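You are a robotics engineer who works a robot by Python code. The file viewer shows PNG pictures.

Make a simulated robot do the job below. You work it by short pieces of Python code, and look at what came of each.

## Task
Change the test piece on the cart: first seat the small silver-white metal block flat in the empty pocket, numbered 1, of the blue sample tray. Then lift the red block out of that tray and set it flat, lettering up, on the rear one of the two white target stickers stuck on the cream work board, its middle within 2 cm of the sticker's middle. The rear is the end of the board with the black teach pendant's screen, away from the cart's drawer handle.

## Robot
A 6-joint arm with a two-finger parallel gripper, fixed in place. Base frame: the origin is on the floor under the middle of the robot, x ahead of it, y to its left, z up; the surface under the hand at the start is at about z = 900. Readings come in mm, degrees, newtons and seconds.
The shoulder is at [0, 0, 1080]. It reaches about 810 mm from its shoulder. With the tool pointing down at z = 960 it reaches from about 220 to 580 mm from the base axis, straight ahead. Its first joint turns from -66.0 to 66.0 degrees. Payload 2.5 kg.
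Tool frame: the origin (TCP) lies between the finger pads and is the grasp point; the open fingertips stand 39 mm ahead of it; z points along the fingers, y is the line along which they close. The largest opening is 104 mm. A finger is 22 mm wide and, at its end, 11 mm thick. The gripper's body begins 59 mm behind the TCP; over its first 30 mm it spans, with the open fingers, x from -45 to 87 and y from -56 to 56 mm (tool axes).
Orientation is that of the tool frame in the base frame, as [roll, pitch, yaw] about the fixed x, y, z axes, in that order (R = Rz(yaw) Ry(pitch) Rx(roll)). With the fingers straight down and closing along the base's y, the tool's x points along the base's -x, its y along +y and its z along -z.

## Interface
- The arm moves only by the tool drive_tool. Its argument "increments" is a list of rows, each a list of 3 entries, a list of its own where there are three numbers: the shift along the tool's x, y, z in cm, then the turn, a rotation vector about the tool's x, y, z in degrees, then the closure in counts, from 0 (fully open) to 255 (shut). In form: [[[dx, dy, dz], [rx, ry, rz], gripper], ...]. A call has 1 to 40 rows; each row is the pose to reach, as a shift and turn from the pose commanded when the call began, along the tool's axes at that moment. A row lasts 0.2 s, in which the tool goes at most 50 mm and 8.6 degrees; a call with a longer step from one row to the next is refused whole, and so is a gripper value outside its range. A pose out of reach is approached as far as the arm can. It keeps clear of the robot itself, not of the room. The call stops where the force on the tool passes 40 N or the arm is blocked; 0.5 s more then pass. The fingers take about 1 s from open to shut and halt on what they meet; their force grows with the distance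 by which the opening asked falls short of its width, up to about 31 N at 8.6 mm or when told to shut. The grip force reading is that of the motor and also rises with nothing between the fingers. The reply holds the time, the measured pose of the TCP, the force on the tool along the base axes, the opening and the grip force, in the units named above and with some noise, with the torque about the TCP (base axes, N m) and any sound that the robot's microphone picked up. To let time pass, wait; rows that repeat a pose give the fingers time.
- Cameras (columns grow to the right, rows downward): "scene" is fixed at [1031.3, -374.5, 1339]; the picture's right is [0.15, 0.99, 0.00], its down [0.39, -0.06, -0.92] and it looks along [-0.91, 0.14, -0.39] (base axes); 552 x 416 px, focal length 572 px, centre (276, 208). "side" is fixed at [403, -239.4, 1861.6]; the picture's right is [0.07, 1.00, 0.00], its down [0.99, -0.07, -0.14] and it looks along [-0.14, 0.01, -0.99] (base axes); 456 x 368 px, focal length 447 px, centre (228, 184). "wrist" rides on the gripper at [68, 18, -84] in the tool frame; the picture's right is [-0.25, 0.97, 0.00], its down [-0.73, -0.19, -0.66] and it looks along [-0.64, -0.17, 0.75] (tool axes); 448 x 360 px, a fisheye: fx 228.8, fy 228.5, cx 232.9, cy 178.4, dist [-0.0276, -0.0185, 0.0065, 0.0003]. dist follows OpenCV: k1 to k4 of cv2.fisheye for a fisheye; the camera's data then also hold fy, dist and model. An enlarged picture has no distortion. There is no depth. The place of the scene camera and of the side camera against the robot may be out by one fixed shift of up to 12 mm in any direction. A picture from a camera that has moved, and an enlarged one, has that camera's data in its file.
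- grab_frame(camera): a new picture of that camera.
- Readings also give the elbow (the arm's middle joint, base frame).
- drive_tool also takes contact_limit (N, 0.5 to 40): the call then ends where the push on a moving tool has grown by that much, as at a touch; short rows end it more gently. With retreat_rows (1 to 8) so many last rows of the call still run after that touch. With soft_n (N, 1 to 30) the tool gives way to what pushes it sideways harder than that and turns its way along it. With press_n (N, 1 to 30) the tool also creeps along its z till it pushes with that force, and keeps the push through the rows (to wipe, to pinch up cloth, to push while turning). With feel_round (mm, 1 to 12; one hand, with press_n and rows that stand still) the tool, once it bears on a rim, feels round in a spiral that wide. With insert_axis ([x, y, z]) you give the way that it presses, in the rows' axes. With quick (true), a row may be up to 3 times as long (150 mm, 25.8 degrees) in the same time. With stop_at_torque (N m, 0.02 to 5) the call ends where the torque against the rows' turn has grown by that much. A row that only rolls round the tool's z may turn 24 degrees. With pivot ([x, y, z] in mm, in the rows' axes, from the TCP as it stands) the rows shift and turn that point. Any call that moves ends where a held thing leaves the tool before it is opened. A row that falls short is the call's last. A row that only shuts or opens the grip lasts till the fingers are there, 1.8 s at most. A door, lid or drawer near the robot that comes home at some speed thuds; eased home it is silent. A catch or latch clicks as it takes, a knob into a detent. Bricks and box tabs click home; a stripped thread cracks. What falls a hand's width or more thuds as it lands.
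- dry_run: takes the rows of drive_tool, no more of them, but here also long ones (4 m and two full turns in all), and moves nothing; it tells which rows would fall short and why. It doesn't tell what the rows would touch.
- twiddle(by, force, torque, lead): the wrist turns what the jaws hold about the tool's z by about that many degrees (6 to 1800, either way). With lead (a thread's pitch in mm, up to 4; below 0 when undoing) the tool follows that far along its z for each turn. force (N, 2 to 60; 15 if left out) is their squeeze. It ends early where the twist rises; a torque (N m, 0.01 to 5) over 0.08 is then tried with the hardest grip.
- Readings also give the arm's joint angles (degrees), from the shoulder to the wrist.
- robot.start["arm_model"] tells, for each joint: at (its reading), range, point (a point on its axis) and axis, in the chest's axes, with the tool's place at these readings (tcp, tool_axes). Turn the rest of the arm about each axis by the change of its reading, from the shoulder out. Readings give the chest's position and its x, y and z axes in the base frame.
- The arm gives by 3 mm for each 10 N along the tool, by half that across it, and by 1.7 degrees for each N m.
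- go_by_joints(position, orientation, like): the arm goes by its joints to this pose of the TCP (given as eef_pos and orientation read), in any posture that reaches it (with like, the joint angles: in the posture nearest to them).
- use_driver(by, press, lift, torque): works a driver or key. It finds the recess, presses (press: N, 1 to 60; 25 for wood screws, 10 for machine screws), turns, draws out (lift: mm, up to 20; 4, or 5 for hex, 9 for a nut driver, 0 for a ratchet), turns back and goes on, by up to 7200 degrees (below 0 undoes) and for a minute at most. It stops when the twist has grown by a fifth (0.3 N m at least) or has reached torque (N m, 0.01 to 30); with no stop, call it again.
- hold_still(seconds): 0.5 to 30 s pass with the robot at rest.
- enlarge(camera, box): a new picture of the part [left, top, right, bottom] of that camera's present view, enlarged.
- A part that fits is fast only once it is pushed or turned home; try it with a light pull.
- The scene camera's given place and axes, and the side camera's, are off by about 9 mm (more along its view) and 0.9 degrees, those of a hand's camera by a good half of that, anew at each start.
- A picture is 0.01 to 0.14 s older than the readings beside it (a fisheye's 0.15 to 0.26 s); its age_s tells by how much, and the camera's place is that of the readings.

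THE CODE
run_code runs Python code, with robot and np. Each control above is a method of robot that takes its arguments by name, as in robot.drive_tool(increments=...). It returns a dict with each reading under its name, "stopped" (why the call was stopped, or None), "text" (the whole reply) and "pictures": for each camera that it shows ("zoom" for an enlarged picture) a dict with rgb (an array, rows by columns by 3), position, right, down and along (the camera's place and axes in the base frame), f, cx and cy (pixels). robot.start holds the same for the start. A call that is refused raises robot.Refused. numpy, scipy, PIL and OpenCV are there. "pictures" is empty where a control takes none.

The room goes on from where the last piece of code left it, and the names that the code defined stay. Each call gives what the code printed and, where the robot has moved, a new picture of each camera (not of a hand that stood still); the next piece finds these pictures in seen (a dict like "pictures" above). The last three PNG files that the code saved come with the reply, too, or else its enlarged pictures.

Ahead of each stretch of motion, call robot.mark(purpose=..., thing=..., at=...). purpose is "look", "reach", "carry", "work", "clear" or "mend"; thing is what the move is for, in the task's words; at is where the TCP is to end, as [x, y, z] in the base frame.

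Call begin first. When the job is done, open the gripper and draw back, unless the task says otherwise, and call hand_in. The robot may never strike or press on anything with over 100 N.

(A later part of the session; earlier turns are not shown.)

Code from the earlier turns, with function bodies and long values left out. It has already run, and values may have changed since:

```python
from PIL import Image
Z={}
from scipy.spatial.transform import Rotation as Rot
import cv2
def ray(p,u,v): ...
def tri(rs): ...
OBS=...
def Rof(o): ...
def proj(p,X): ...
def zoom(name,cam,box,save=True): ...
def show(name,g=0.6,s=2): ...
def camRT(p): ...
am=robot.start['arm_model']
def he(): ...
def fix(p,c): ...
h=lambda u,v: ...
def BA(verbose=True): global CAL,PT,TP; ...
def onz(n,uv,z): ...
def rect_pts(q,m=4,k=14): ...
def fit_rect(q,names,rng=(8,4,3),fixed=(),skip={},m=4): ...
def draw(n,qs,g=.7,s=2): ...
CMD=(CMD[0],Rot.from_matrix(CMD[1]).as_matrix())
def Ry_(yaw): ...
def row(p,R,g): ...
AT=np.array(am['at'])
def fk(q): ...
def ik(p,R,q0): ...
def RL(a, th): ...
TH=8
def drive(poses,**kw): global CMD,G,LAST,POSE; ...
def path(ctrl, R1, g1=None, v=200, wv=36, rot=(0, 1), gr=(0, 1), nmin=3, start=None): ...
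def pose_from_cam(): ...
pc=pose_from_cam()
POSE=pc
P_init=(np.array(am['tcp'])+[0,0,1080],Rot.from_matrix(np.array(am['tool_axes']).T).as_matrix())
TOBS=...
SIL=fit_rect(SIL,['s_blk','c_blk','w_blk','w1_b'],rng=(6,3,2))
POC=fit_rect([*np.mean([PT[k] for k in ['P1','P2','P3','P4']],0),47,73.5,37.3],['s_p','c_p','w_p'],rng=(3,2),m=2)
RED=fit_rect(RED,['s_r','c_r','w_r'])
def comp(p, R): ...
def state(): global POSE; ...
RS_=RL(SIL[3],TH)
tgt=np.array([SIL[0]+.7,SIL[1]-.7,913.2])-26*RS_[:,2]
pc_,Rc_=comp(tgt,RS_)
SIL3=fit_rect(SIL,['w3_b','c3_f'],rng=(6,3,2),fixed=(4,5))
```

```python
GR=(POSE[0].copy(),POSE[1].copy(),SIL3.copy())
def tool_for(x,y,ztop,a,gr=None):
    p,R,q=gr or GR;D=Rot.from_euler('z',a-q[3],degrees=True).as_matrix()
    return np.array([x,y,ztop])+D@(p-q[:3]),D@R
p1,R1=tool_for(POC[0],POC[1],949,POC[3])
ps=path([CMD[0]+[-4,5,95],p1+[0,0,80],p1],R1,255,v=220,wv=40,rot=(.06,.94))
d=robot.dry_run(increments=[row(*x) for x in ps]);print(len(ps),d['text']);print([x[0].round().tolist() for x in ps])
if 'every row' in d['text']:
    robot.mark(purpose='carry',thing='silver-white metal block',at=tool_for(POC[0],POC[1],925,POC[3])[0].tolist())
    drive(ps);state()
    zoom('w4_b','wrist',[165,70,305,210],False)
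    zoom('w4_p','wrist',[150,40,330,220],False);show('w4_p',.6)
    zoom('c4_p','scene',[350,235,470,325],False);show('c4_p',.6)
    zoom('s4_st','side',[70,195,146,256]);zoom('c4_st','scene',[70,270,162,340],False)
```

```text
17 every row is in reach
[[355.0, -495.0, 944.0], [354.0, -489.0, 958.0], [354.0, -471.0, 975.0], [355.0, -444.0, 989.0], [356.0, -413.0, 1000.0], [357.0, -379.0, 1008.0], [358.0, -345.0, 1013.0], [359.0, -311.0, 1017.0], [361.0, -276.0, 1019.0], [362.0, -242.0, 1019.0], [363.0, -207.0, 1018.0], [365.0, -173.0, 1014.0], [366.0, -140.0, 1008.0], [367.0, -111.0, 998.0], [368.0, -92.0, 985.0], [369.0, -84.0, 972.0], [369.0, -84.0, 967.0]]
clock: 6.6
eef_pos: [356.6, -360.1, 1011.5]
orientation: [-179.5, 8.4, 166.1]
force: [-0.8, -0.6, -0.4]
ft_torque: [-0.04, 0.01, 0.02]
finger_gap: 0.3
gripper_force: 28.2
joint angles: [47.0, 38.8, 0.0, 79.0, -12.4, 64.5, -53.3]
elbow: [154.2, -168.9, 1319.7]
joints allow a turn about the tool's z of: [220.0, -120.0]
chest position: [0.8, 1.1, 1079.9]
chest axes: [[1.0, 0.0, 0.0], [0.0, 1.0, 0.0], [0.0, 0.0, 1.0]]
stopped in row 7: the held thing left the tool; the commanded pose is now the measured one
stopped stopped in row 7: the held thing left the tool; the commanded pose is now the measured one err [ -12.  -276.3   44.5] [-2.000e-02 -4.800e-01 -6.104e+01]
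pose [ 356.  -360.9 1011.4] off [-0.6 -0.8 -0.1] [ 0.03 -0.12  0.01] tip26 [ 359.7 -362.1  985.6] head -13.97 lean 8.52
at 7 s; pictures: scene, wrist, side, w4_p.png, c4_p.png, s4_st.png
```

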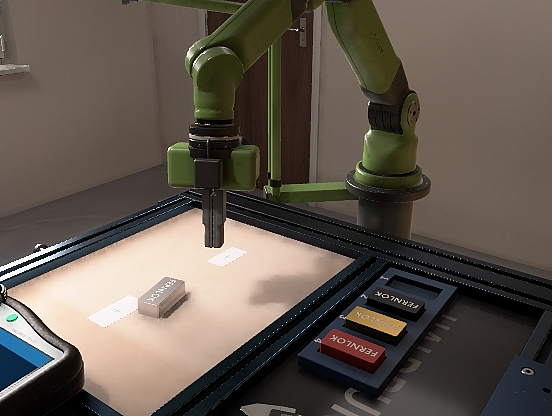

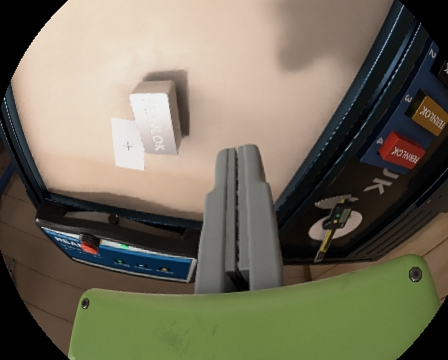

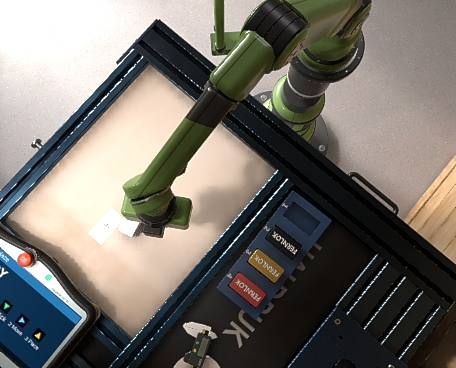

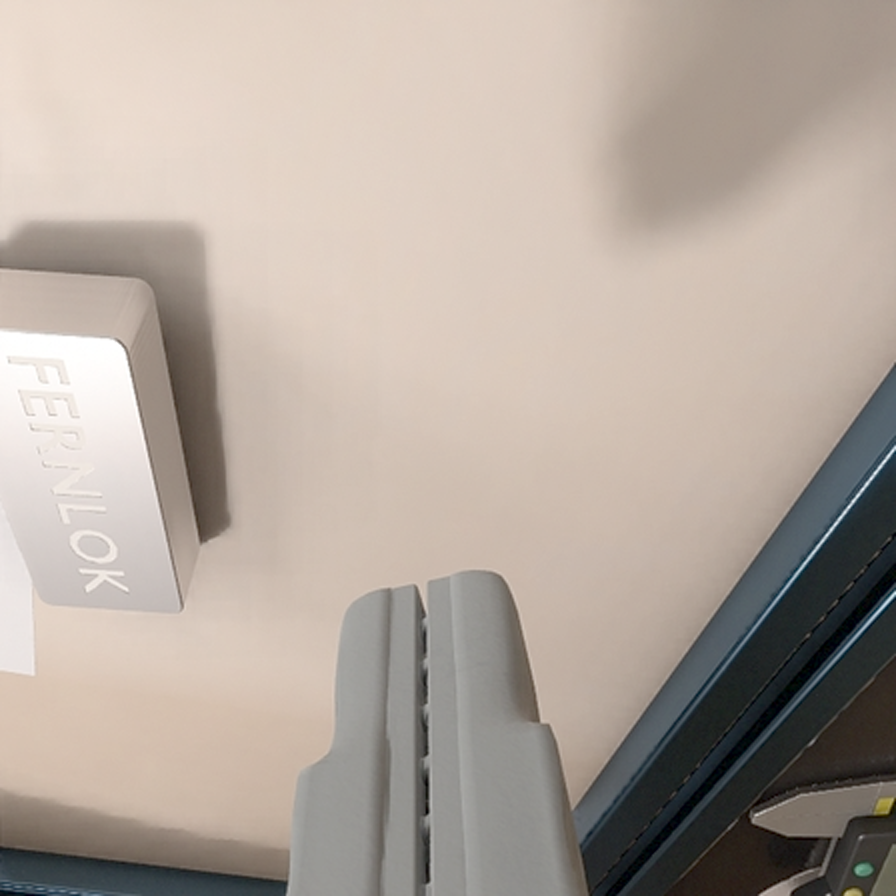

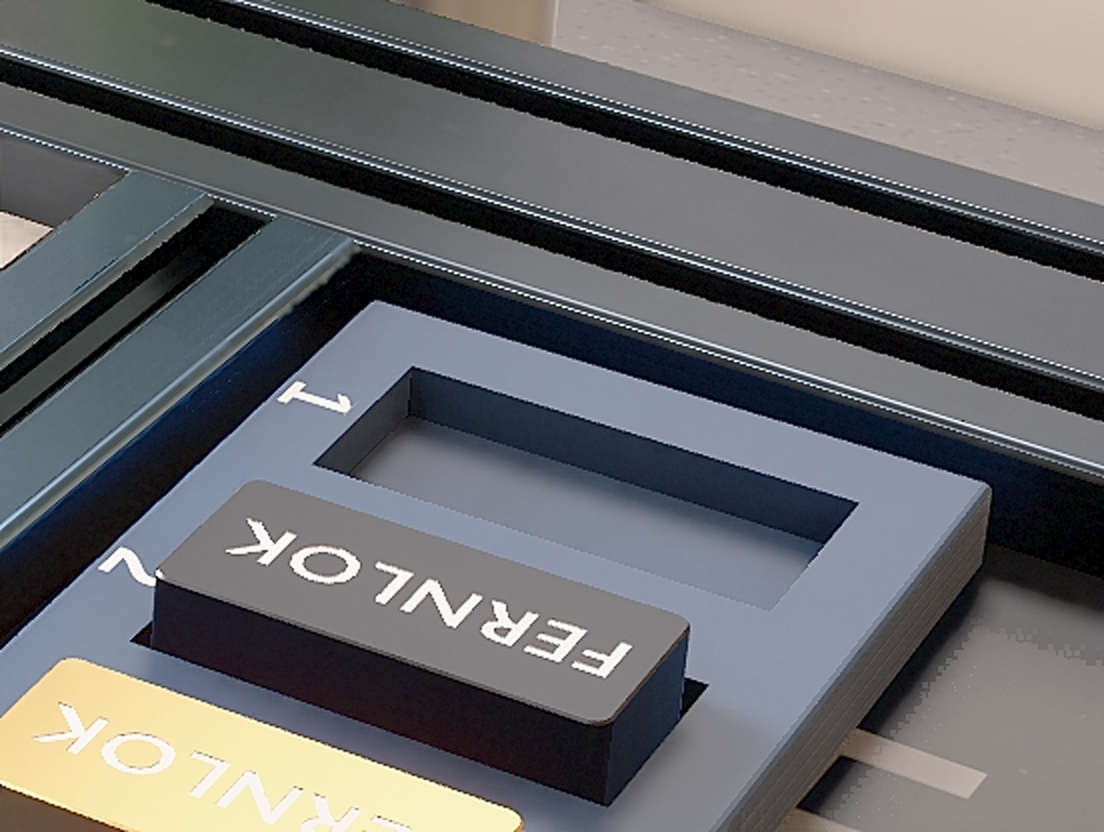

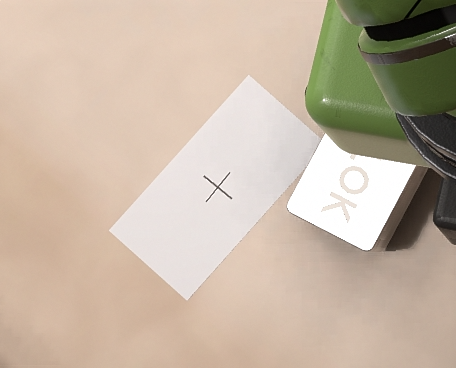

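```python
zoom('w5_b','wrist',[100,65,210,180],False)
zoom('c5_b','scene',[115,262,207,332],False)
zoom('c5_f','scene',[165,185,257,255],False);show('c5_f')
print('sticker',onz('s4_st',(217.5,187),900.1))
c=onz('s4_st',[(286,210),(372,253)],921.1);print(c)
v=c[1]-c[0];a=np.degrees(np.arctan2(-v[0],v[1]));u=np.array([np.cos(np.radians(a)),np.sin(np.radians(a)),0])
SIL5=fit_rect([*(c.mean(0)-34.5*u),a,SIL[4],SIL[5]],['w5_b','c5_b'],rng=(10,5,3,2),fixed=(4,5))
draw('w5_b',[SIL5]);draw('c5_b',[SIL5])
for z in (20,24):print(z,2*proj(fix(Z['c5_f'],CAL),POSE[0]+POSE[1]@np.array([-10.6,0,z])))
for th in [0,2,4]:
    R=RL(SIL5[3],th)
    for zt in (909,950):
        p=np.array([SIL5[0],SIL5[1],zt])-26*R[:,2];print(th,zt,ik(p,R,AT)[0].round(),robot.dry_run(increments=[row(p,R,130)])['text'])
```

```text
sticker [[ 354.76767015 -496.06219542  900.1       ]]
[[ 365.64662301 -467.27617284  921.1       ]
 [ 382.51212363 -438.29490528  921.1       ]]
fit [ 344.66 -435.79  921.5   -30.56   69.12   33.16] med err 0.77
20 [563.393655   756.15837733]
24 [563.49370223 790.73471377]
0 909 [ 52.  59.   0.  54. -22.  79. -43.] every row is in reach
0 950 [ 52.  56.   0.  51. -25.  86. -46.] every row is in reach
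2 909 [ 52.  57.   0.  58. -20.  74. -42.] every row is in reach
2 950 [ 52.  54.   0.  55. -22.  81. -45.] every row is in reach
4 909 [ 52.  56.   0.  62. -17.  69. -42.] every row is in reach
4 950 [ 52.  53.   0.  59. -20.  76. -44.] every row is in reach
at 7 s; pictures: scene, wrist, side, c5_f.png, w5_b_d.png, c5_b_d.png
```

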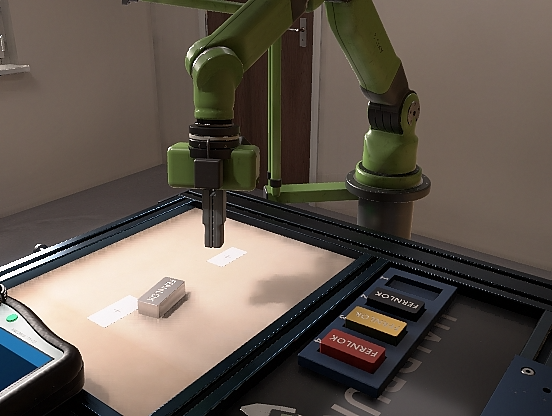

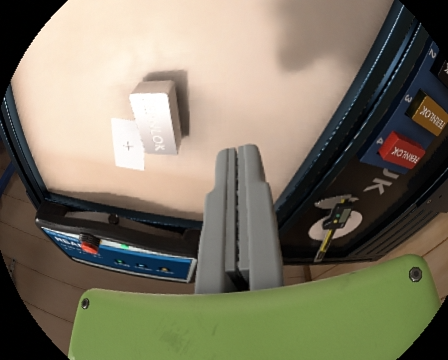

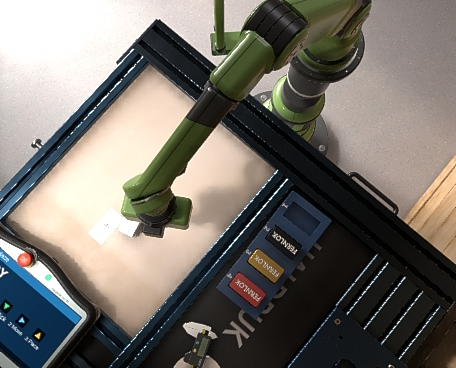

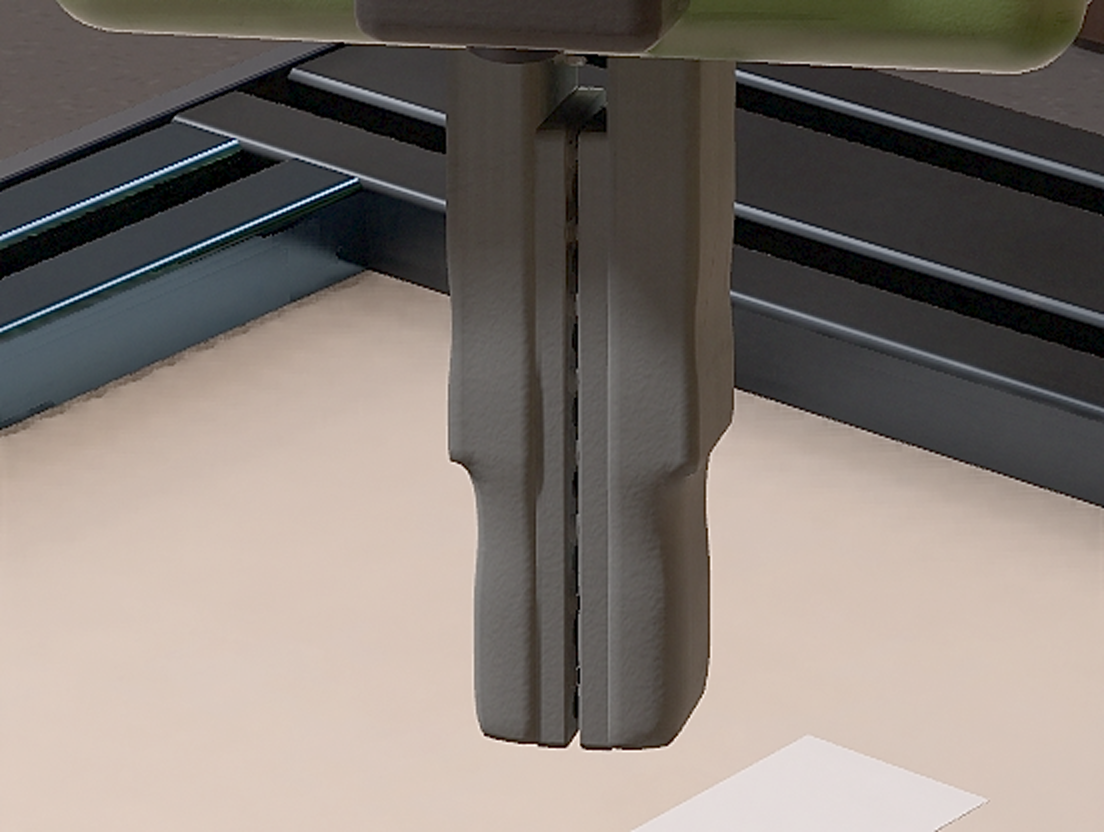

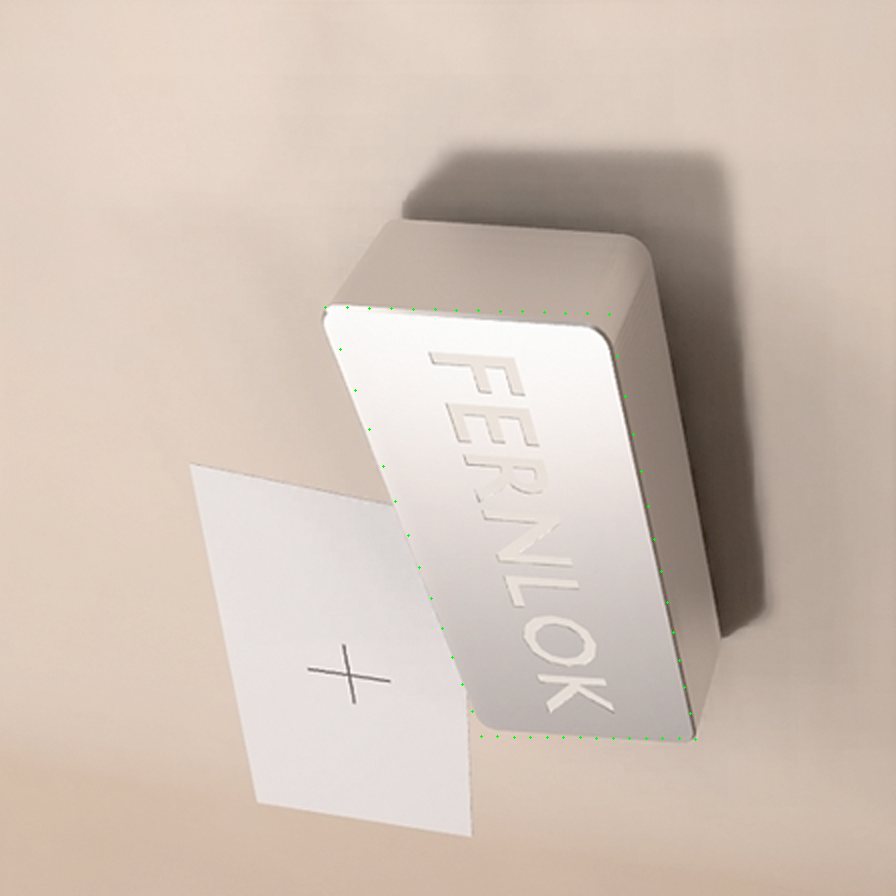

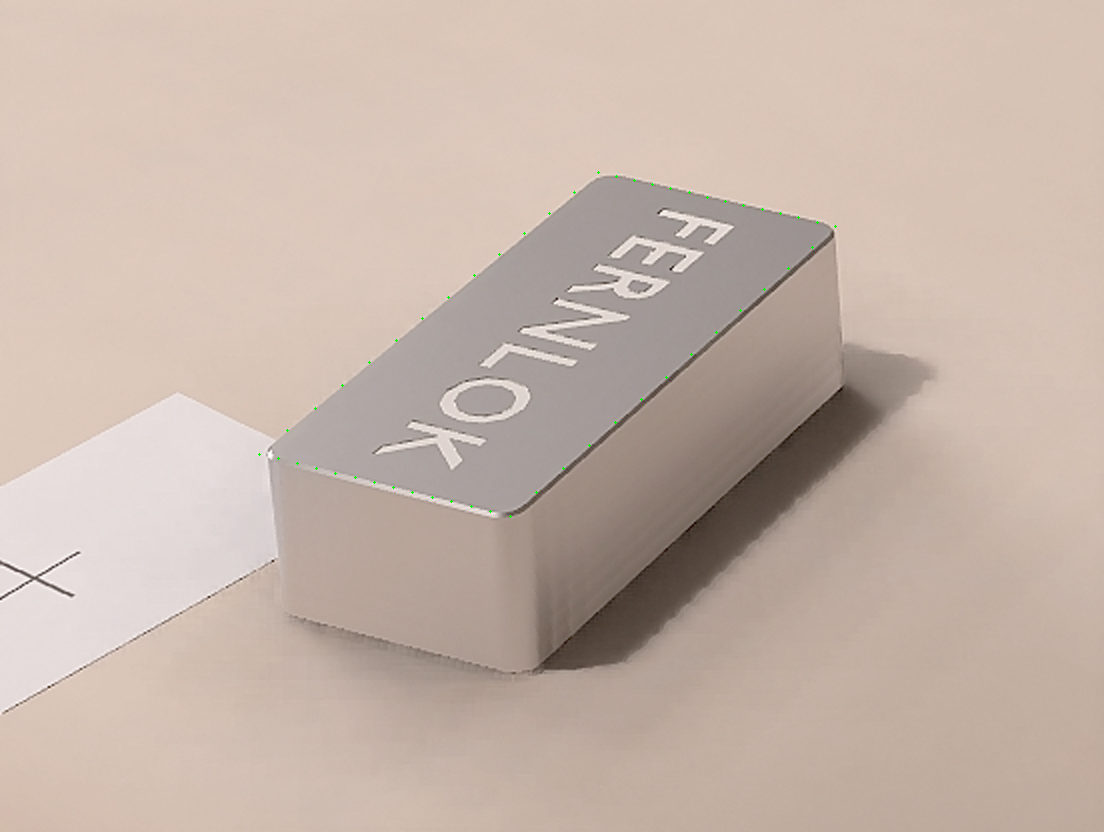

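```python
print([(2*proj(fix(Z['w5_b'],CAL),PT[k])).round(1) for k in ['SA']],2*proj(fix(Z['w5_b'],CAL),[354.8,-496.1,900.1]),onz('c5_b',h(34,578),900.1),onz('c5_b',h(180,393),900.1))
SIL5=fit_rect([344.66,-435.79,921.1,-30.56,69.12,33.16],['c5_b'],rng=(3,2),fixed=(2,4,5))
draw('s4_st',[SIL5])
zoom('w6_b','wrist',[100,65,210,180],False);draw('w6_b',[SIL5]);print(Z['w6_b']['age_s'],Z['w6_b']['position'],Z['w5_b']['position'])
```

```text
[array([178.2, 456.3])] [337.23705668 668.45558376] [[ 354.39432521 -495.84581032  900.1       ]] [[ 315.50955297 -483.17662024  900.1       ]]
fit [ 344.01 -435.52  921.1   -30.94   69.12   33.16] med err 0.15
0.173 [ 283.5 -323.5 1084. ] [ 283.5 -323.5 1084. ]
at 7 s; pictures: s4_st_d.png, w6_b_d.png
```

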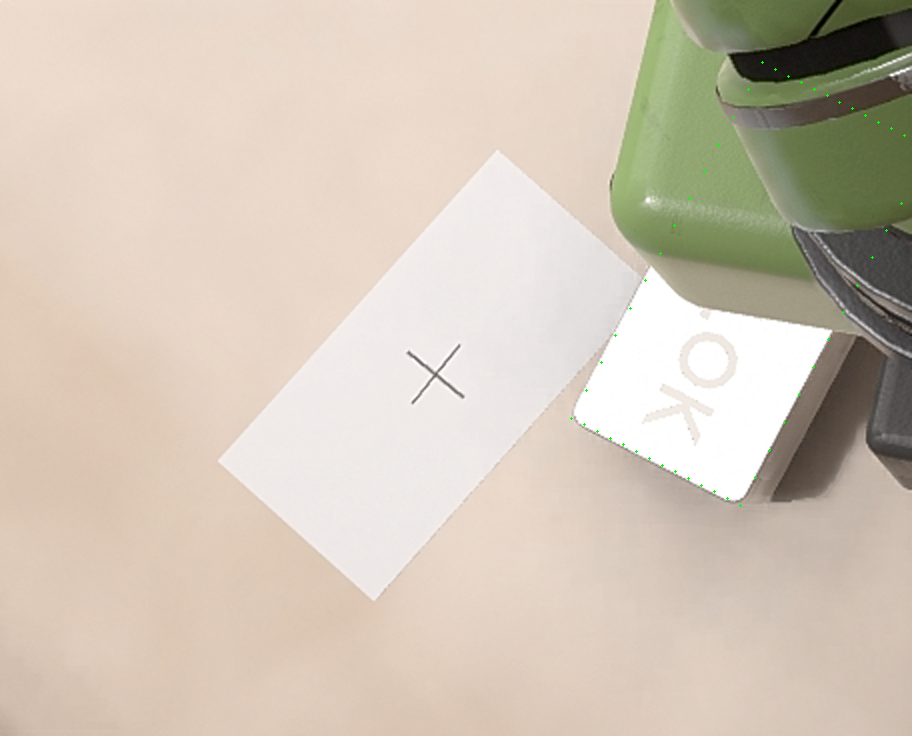

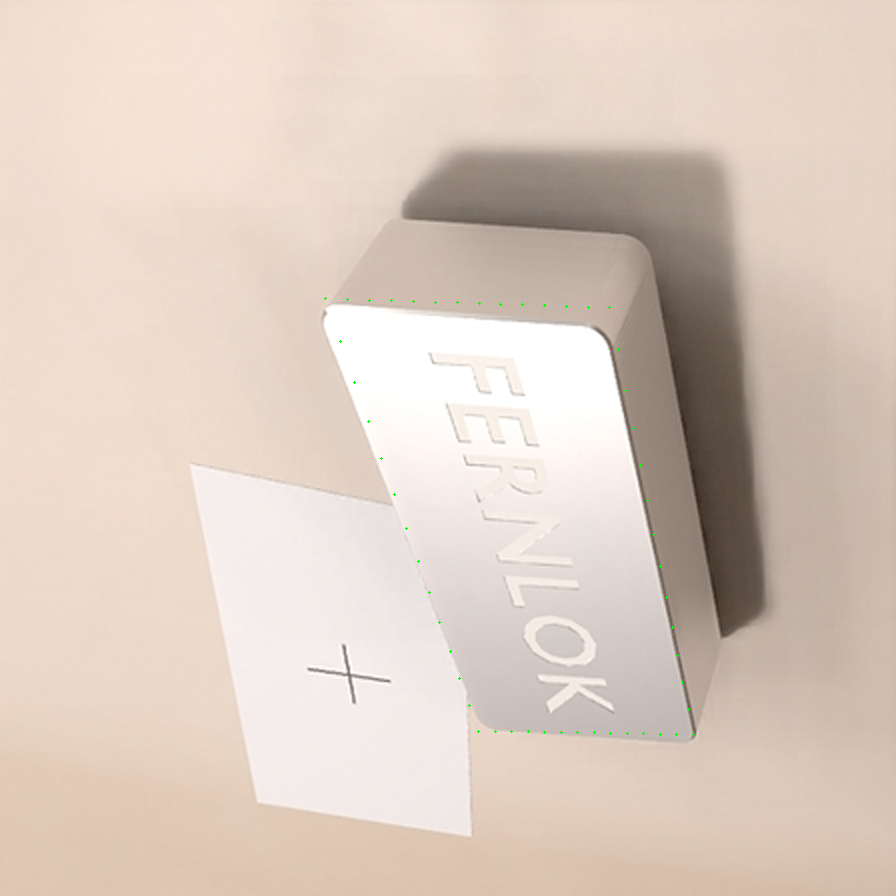

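```python
STK=np.array([354.6,-496.0,900.1])
CMD=POSE
R5=RL(SIL5[3],0);tgt=np.array([SIL5[0],SIL5[1],935.3]);pre=tgt+[0,0,26]
robot.mark(purpose='mend',thing='silver-white metal block',at=tgt.tolist())
drive(path([pre+[0,8,40],pre],R5,135,v=100,rot=(0,.85),gr=(0,.6)));state()
zoom('w7_b','wrist',[165,50,305,190],False);zoom('c7_b','scene',[115,257,207,327],False)
SIL7=fit_rect(SIL5,['w7_b','c7_b'],rng=(8,4,2),fixed=(4,5));draw('w7_b',[SIL7]);draw('c7_b',[SIL7])
```

```text
clock: 8.4
eef_pos: [343.6, -435.8, 961.7]
orientation: [-180.0, -0.4, 149.2]
force: [-0.5, 0.2, 0.1]
ft_torque: [0.0, -0.01, 0.0]
finger_gap: 48.9
gripper_force: 0.0
joint angles: [51.6, 57.6, 0.0, 51.8, -24.3, 84.2, -45.1]
elbow: [185.2, -227.6, 1235.5]
joints allow a turn about the tool's z of: [210.0, -120.0]
chest position: [0.8, 1.1, 1079.9]
chest axes: [[1.0, 0.0, 0.0], [0.0, 1.0, 0.0], [0.0, 0.0, 1.0]]
stopped None err [-0.4 -0.3  0.4] [0.21 0.34 0.14]
pose [ 344.6 -435.8  959.8] off [ 0.6 -0.3 -1.5] [0.27 0.26 0.15] tip26 [ 344.5 -435.7  933.8] head -30.79 lean 0.37
fit [ 342.8  -435.53  920.42  -30.97   69.12   33.16] med err 0.5
at 8 s; pictures: scene, wrist, side, w7_b_d.png, c7_b_d.png
```

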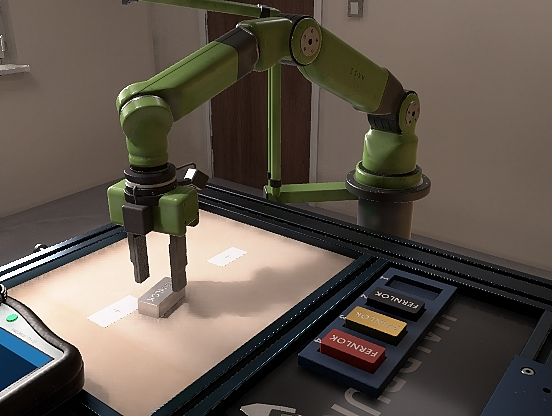

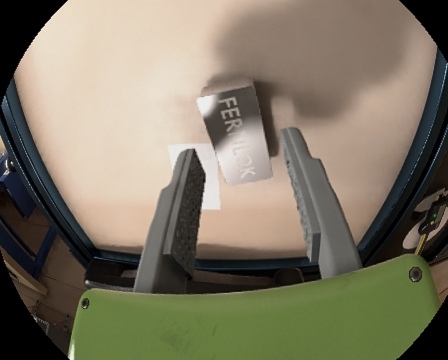

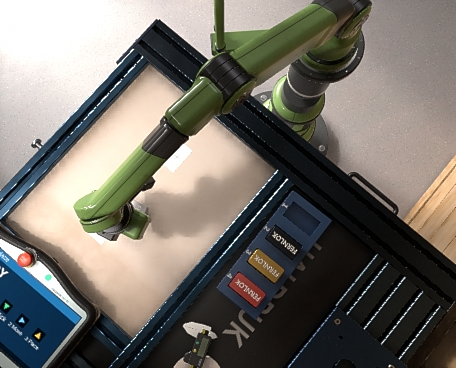

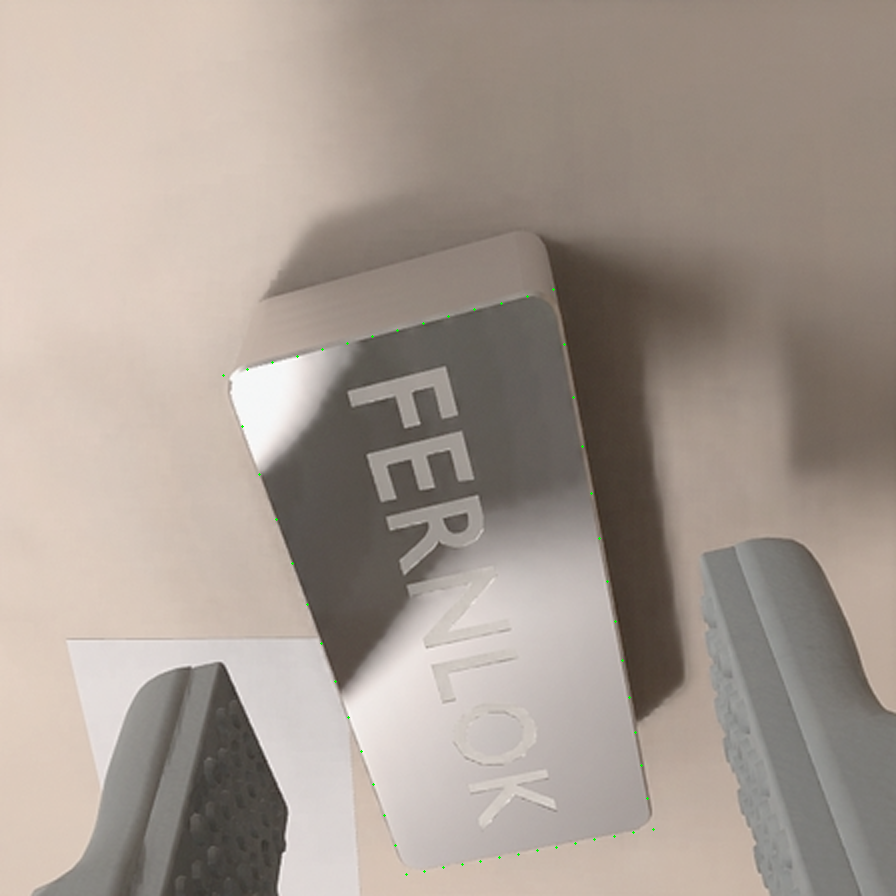

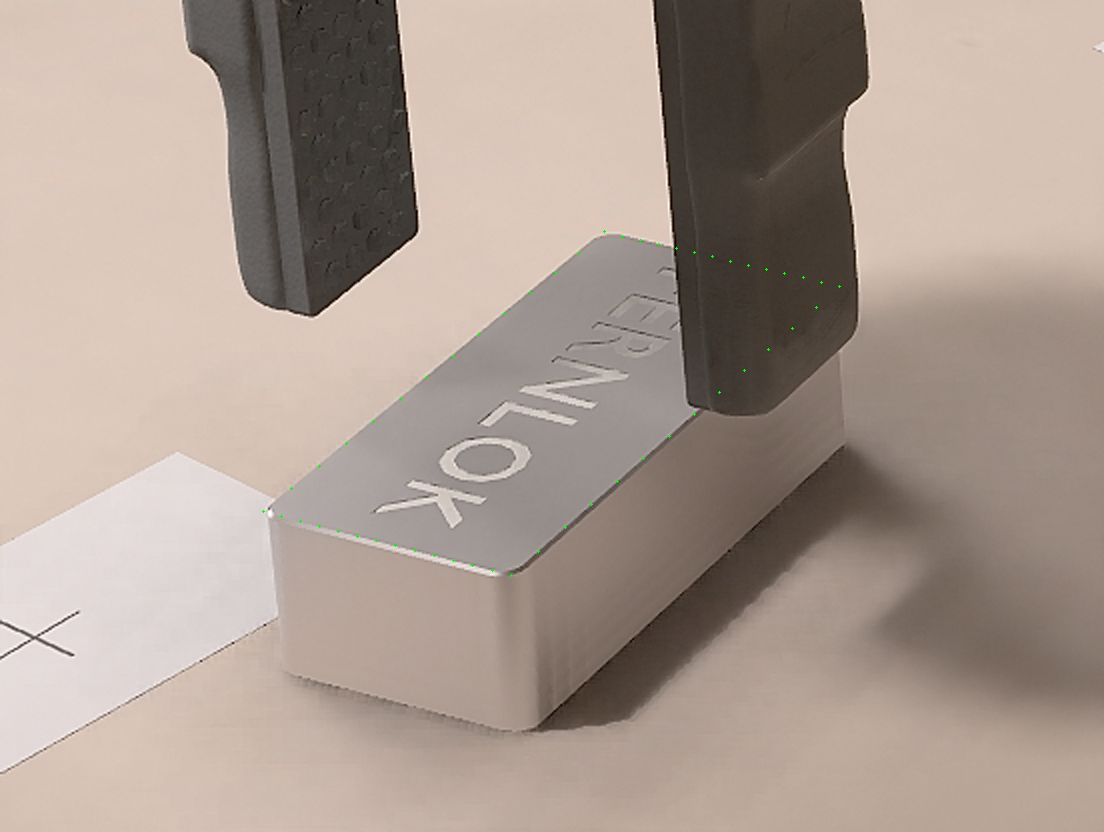

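```python
tgt=np.array([343.3,-435.5,935.2])
drive(path([tgt],R5,v=50)+[(tgt,R5,160),(tgt,R5,255)]);state()
zoom('w8_b','wrist',[165,70,305,210],False);zoom('c8_b','scene',[115,257,207,327],False)
SIL8=fit_rect(SIL7,['w8_b','c8_b'],rng=(8,4,2),fixed=(4,5));draw('c8_b',[SIL8])
GR=(POSE[0].copy(),POSE[1].copy(),SIL8.copy())
def inhand(a,b,box=(150,160,290,410)):
    A=cv2.Canny(cv2.cvtColor(Z[a]['rgb'],cv2.COLOR_RGB2GRAY),20,60).astype(np.float32);B=cv2.Canny(cv2.cvtColor(Z[b]['rgb'],cv2.COLOR_RGB2GRAY),20,60).astype(np.float32)
    Image.fromarray(cv2.resize(np.stack([A,B,B],-1).astype(np.uint8),None,fx=2,fy=2)).save('diff.png')
if 30<LAST['finger_gap']<36:
    up=tgt+[0,0,12]
    robot.mark(purpose='mend',thing='silver-white metal block',at=up.tolist())
    drive(path([up],R5,v=30)+[(up,R5,255)]*3);state()
    zoom('w9_b','wrist',[165,70,305,210],False);zoom('c9_b','scene',[115,257,207,327],False);show('c9_b',.7);inhand('w8_b','w9_b')
```

```text
clock: 10.5
eef_pos: [343.0, -435.3, 936.8]
orientation: [179.9, -0.3, 149.3]
force: [-0.6, -0.4, 1.0]
mean force: [-0.09, 0.24, 0.05]
ft_torque: [0.01, -0.03, -0.03]
finger_gap: 34.1
gripper_force: 30.8
joint angles: [51.7, 59.1, 0.0, 54.1, -22.5, 79.4, -43.5]
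elbow: [183.3, -231.7, 1225.1]
joints allow a turn about the tool's z of: [210.0, -130.0]
chest position: [0.8, 1.1, 1079.9]
chest axes: [[1.0, 0.0, 0.0], [0.0, 1.0, 0.0], [0.0, 0.0, 1.0]]
stopped None err [-0.3  0.2  1.6] [0.24 0.21 0.24]
pose [ 343.3 -436.   936. ] off [-0.  -0.5  0.8] [0.19 0.11 0.1 ] tip26 [ 343.2 -435.9  910. ] head -30.83 lean 0.22
fit [ 343.09 -435.46  920.62  -30.81   69.12   33.16] med err 0.62
clock: 12.0
eef_pos: [343.2, -435.1, 948.1]
orientation: [180.0, -0.3, 149.3]
force: [-0.1, -0.1, -1.5]
mean force: [0.07, 0.05, -1.65]
ft_torque: [0.01, 0.01, -0.02]
finger_gap: 34.1
gripper_force: 31.4
joint angles: [51.7, 58.1, 0.0, 53.5, -23.2, 81.3, -44.1]
elbow: [182.9, -231.3, 1231.4]
joints allow a turn about the tool's z of: [210.0, -120.0]
chest position: [0.8, 1.1, 1079.9]
chest axes: [[1.0, 0.0, 0.0], [0.0, 1.0, 0.0], [0.0, 0.0, 1.0]]
stopped None err [-0.1  0.4  0.9] [0.15 0.26 0.24]
pose [ 344.4 -435.1  947.4] off [1.1 0.4 0.2] [0.24 0.03 0.17] tip26 [ 344.4 -435.   921.4] head -30.77 lean 0.24
at 12 s; pictures: scene, wrist, side, c8_b_d.png, c9_b.png, diff.png
```

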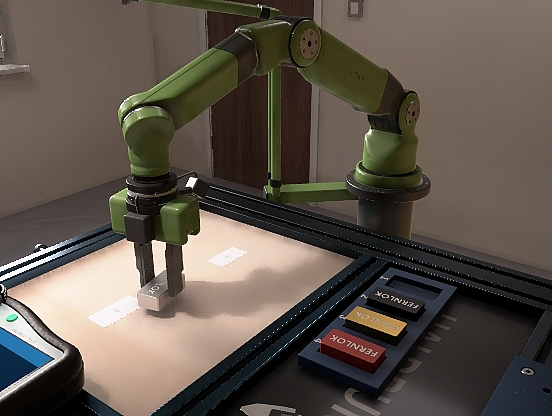

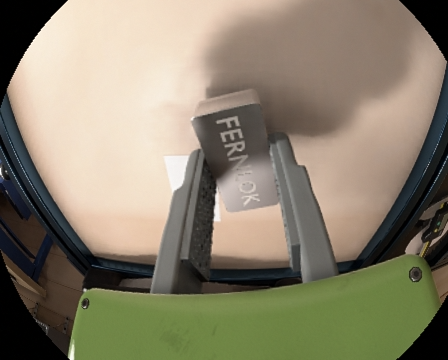

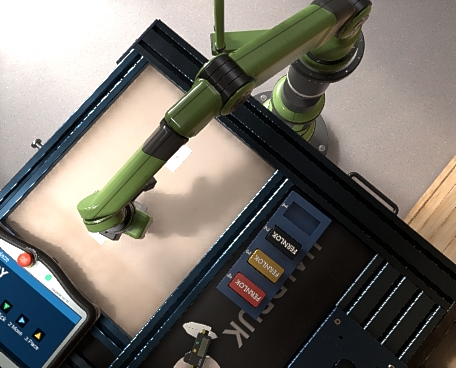

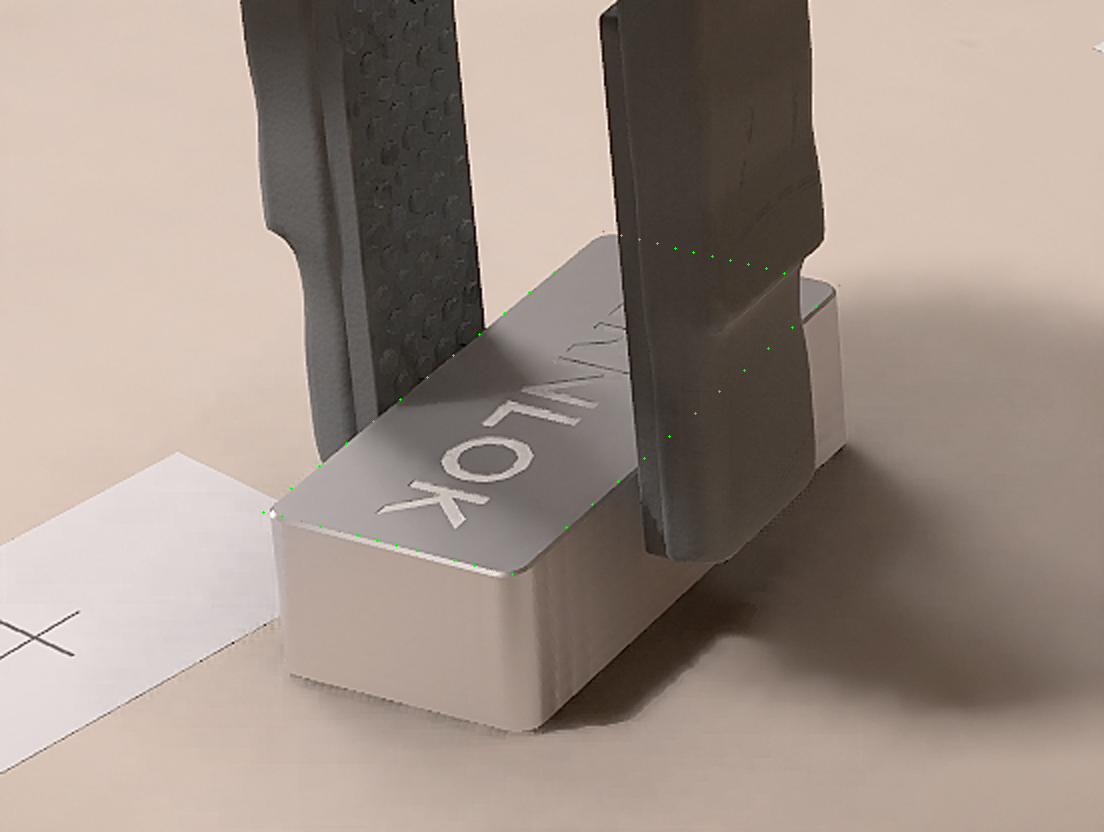

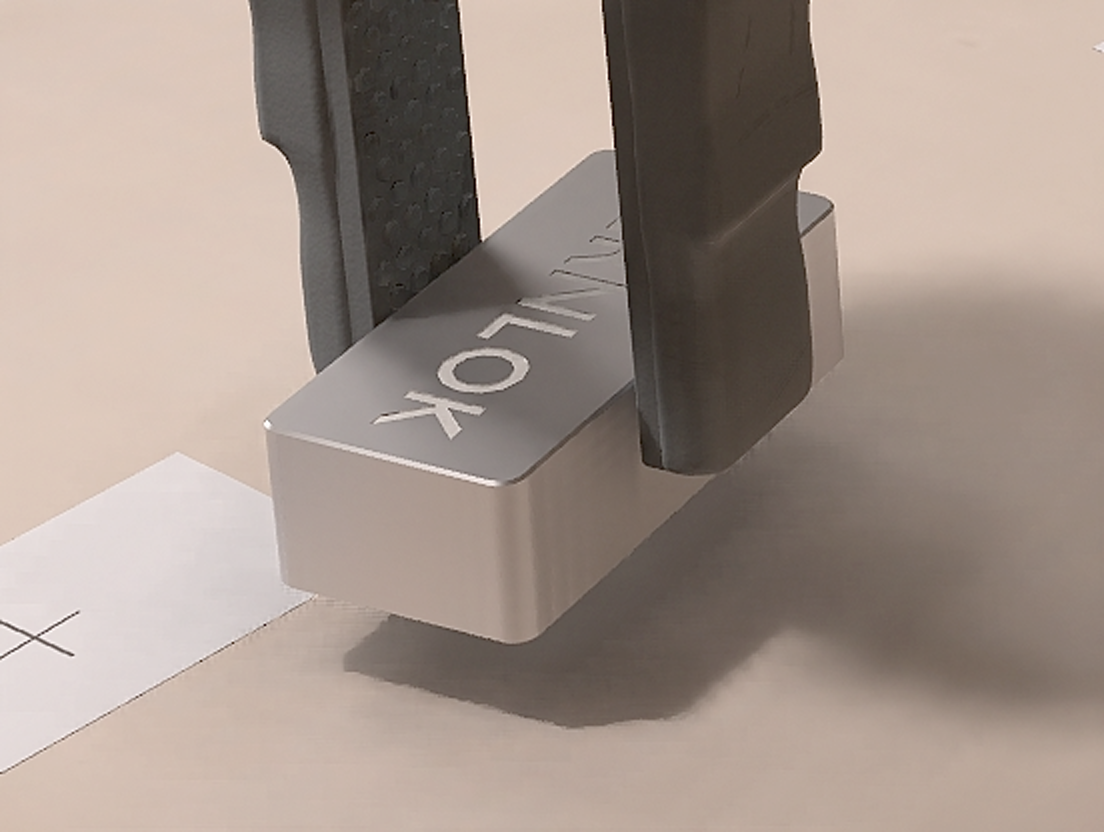

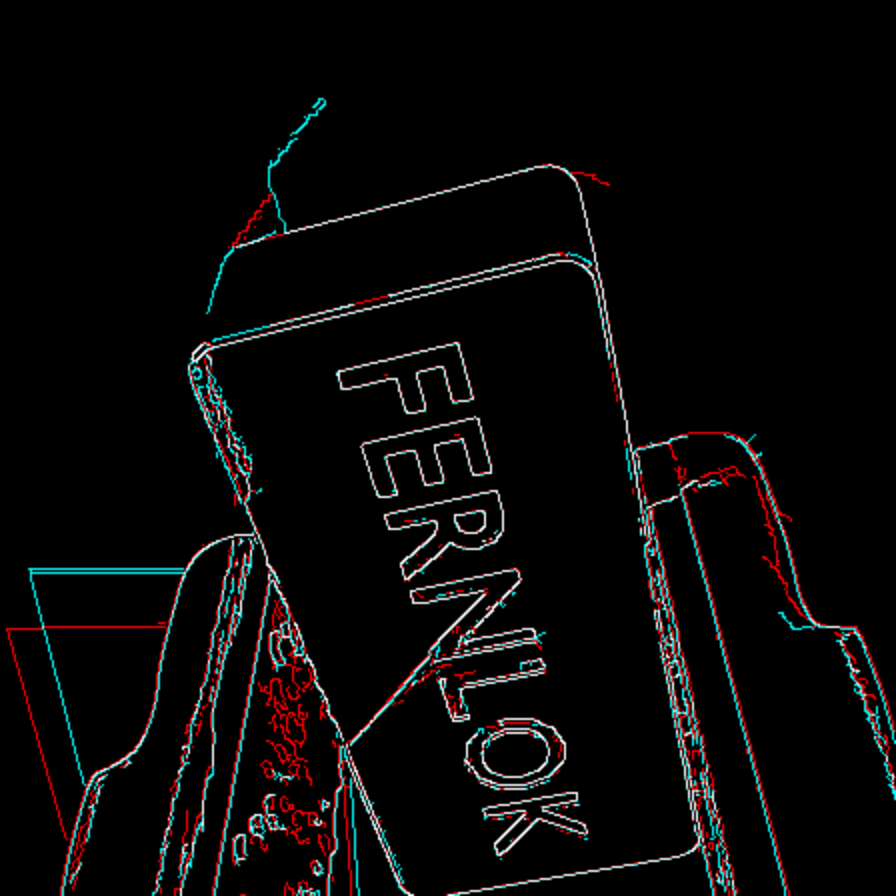

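```python
p1,R1=tool_for(POC[0],POC[1],944,POC[3])
ps=path([CMD[0]+[0,5,50],p1+[0,0,60],p1],R1,255,v=140,wv=30,rot=(.04,.9))
ps+=[ps[-1]]
d=robot.dry_run(increments=[row(*x) for x in ps]);print(len(ps),d['text']);print([(x[0]-[0,0,36]).round().tolist() for x in ps])
if 'every row' in d['text']:
    robot.mark(purpose='carry',thing='silver-white metal block',at=tool_for(POC[0],POC[1],925,POC[3])[0].tolist())
    drive(ps);state()
    zoom('w10_b','wrist',[165,70,305,210],False);inhand('w8_b','w10_b')
    zoom('w10_p','wrist',[150,40,330,220],False);draw('w10_p',[POC],.55)
    zoom('c10_p','scene',[355,235,465,318],False);draw('c10_p',[POC],.55)
```

```text
21 every row is in reach
[[343.0, -435.0, 914.0], [344.0, -429.0, 922.0], [345.0, -417.0, 930.0], [346.0, -399.0, 937.0], [348.0, -377.0, 943.0], [349.0, -354.0, 948.0], [351.0, -330.0, 952.0], [353.0, -306.0, 955.0], [355.0, -282.0, 957.0], [357.0, -258.0, 958.0], [359.0, -234.0, 959.0], [361.0, -210.0, 959.0], [362.0, -186.0, 959.0], [364.0, -162.0, 957.0], [366.0, -138.0, 954.0], [368.0, -116.0, 949.0], [369.0, -99.0, 943.0], [370.0, -87.0, 934.0], [370.0, -83.0, 926.0], [370.0, -83.0, 923.0], [370.0, -83.0, 923.0]]
clock: 16.3
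eef_pos: [370.5, -83.5, 962.0]
orientation: [179.7, -0.1, -132.9]
force: [0.9, -0.1, -2.2]
ft_torque: [0.01, 0.02, 0.01]
finger_gap: 34.1
gripper_force: 31.2
joint angles: [12.4, 28.8, 0.0, 110.2, -12.5, 47.9, -72.0]
elbow: [175.3, -38.2, 1352.8]
joints allow a turn about the tool's z of: [240.0, -100.0]
chest position: [0.8, 1.1, 1079.9]
chest axes: [[1.0, 0.0, 0.0], [0.0, 1.0, 0.0], [0.0, 0.0, 1.0]]
stopped None err [ 0.1 -1.   2.6] [ 0.2   0.08 -0.04]
pose [371.1 -80.4 960.8] off [0.7 2.1 1.4] [ 0.19 -0.05  0.11] tip26 [371.  -80.4 934.8] head 47.25 lean 0.2
at 16 s; pictures: scene, wrist, side, diff.png, w10_p_d.png, c10_p_d.png
```

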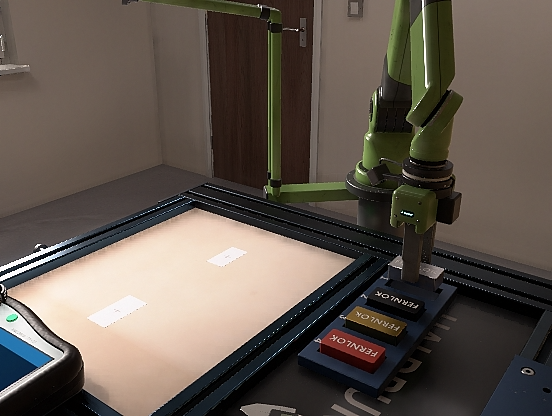

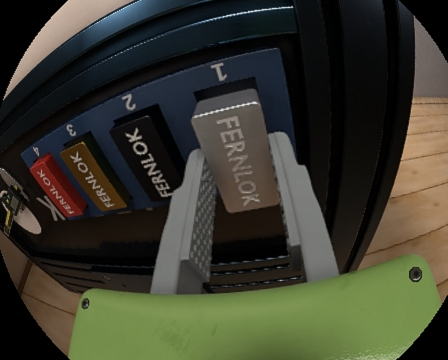

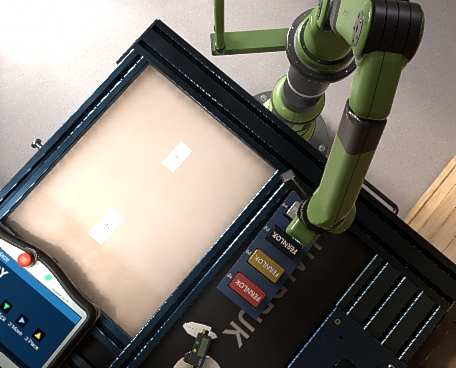

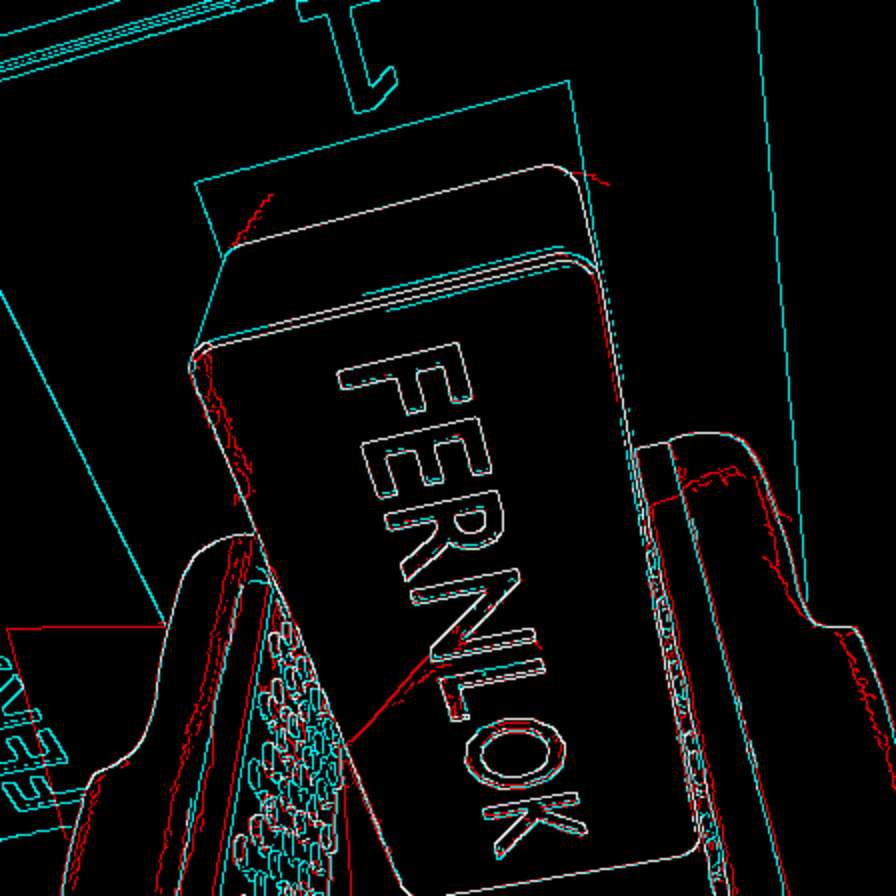

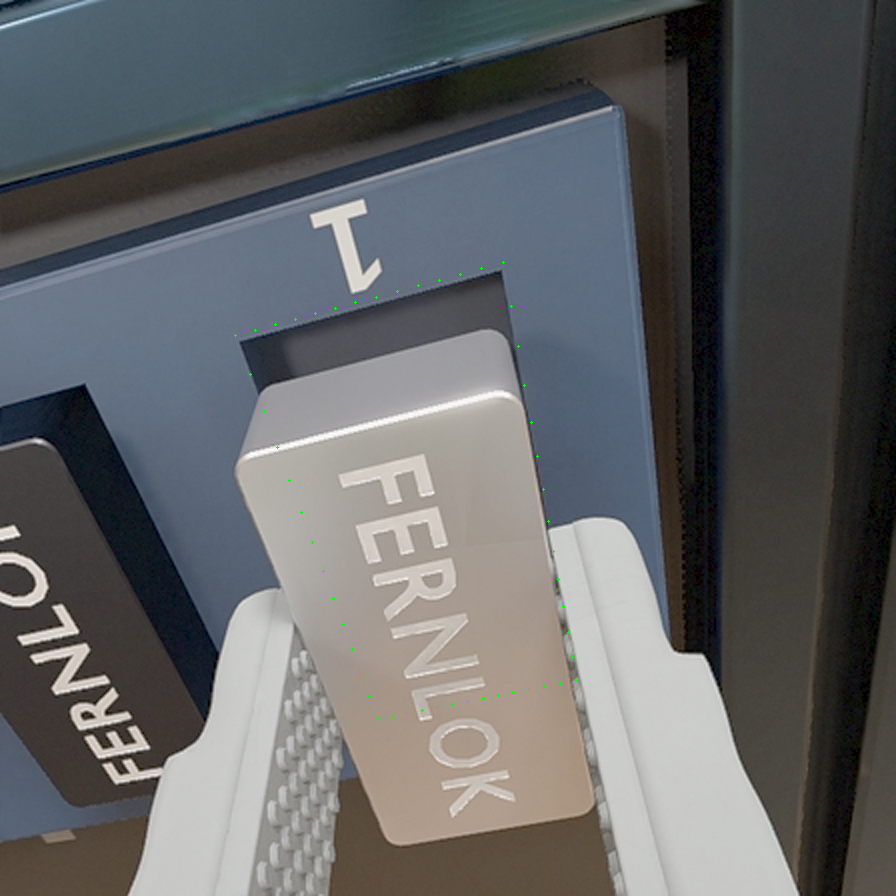

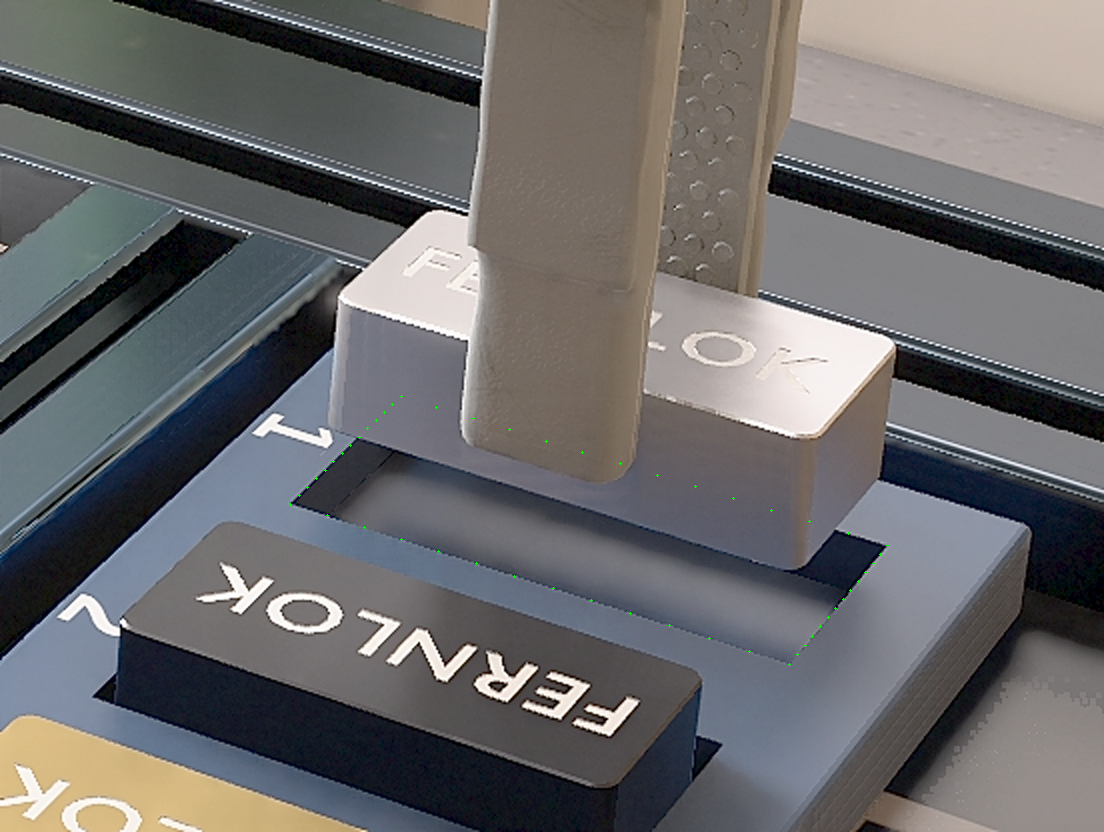

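```python
state();print('fk',fk(np.array(LAST['joint angles']))[0],'cmd',CMD[0])
zoom('w11_p','wrist',[150,40,330,220],False);zoom('c11_p','scene',[355,235,465,318],False)
zoom('w11_t','wrist',[15,90,190,235],False);draw('w11_t',[RED],.55)
q0=[POC[0],POC[1],945.5,POC[3],69.12,33.16]
for a,b in [('w10_p','c10_p'),('w11_p','c11_p')]:
    qw=fit_rect(q0,[a],rng=(8,4,2),fixed=(4,5));qb=fit_rect(q0,[a,b],rng=(8,4,2),fixed=(4,5))
    qc=fit_rect([*qb[:2],945.5,*qb[3:]],[b],rng=(4,2),fixed=(2,4,5))
draw('c11_p',[qb,POC],.55);draw('w11_p',[qb,POC],.55)
print(onz('w10_p',[h(501,271),h(240,341)],913.15),PT['P1'],PT['P4'])
```

```text
pose [371.1 -80.4 960.8] off [0.7 2.1 1.4] [ 0.19 -0.05  0.11] tip26 [371.  -80.4 934.8] head 47.25 lean 0.2
fk [371.29986264 -81.57017276 961.64022309] cmd [370.41966886 -82.51358344 959.38861146]
fit [369.55 -81.59 947.33  47.21  69.12  33.16] med err 0.11
fit [370.05 -81.44 946.43  47.13  69.12  33.16] med err 0.97
fit [369.39 -81.38 945.5   48.7   69.12  33.16] med err 1.2
fit [369.53 -81.6  947.37  47.21  69.12  33.16] med err 0.13
fit [370.07 -81.43 946.32  47.19  69.12  33.16] med err 1.16
fit [369.4  -81.45 945.5   48.74  69.12  33.16] med err 1.15
[[ 331.90603658  -96.3610146   913.15      ]
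 [ 359.085914   -121.66255378  913.15      ]] [331.25506235 -96.77595318 913.19467623] [ 358.67692734 -122.44870529  913.18802801]
at 16 s; pictures: w11_t_d.png, c11_p_d.png, w11_p_d.png
```

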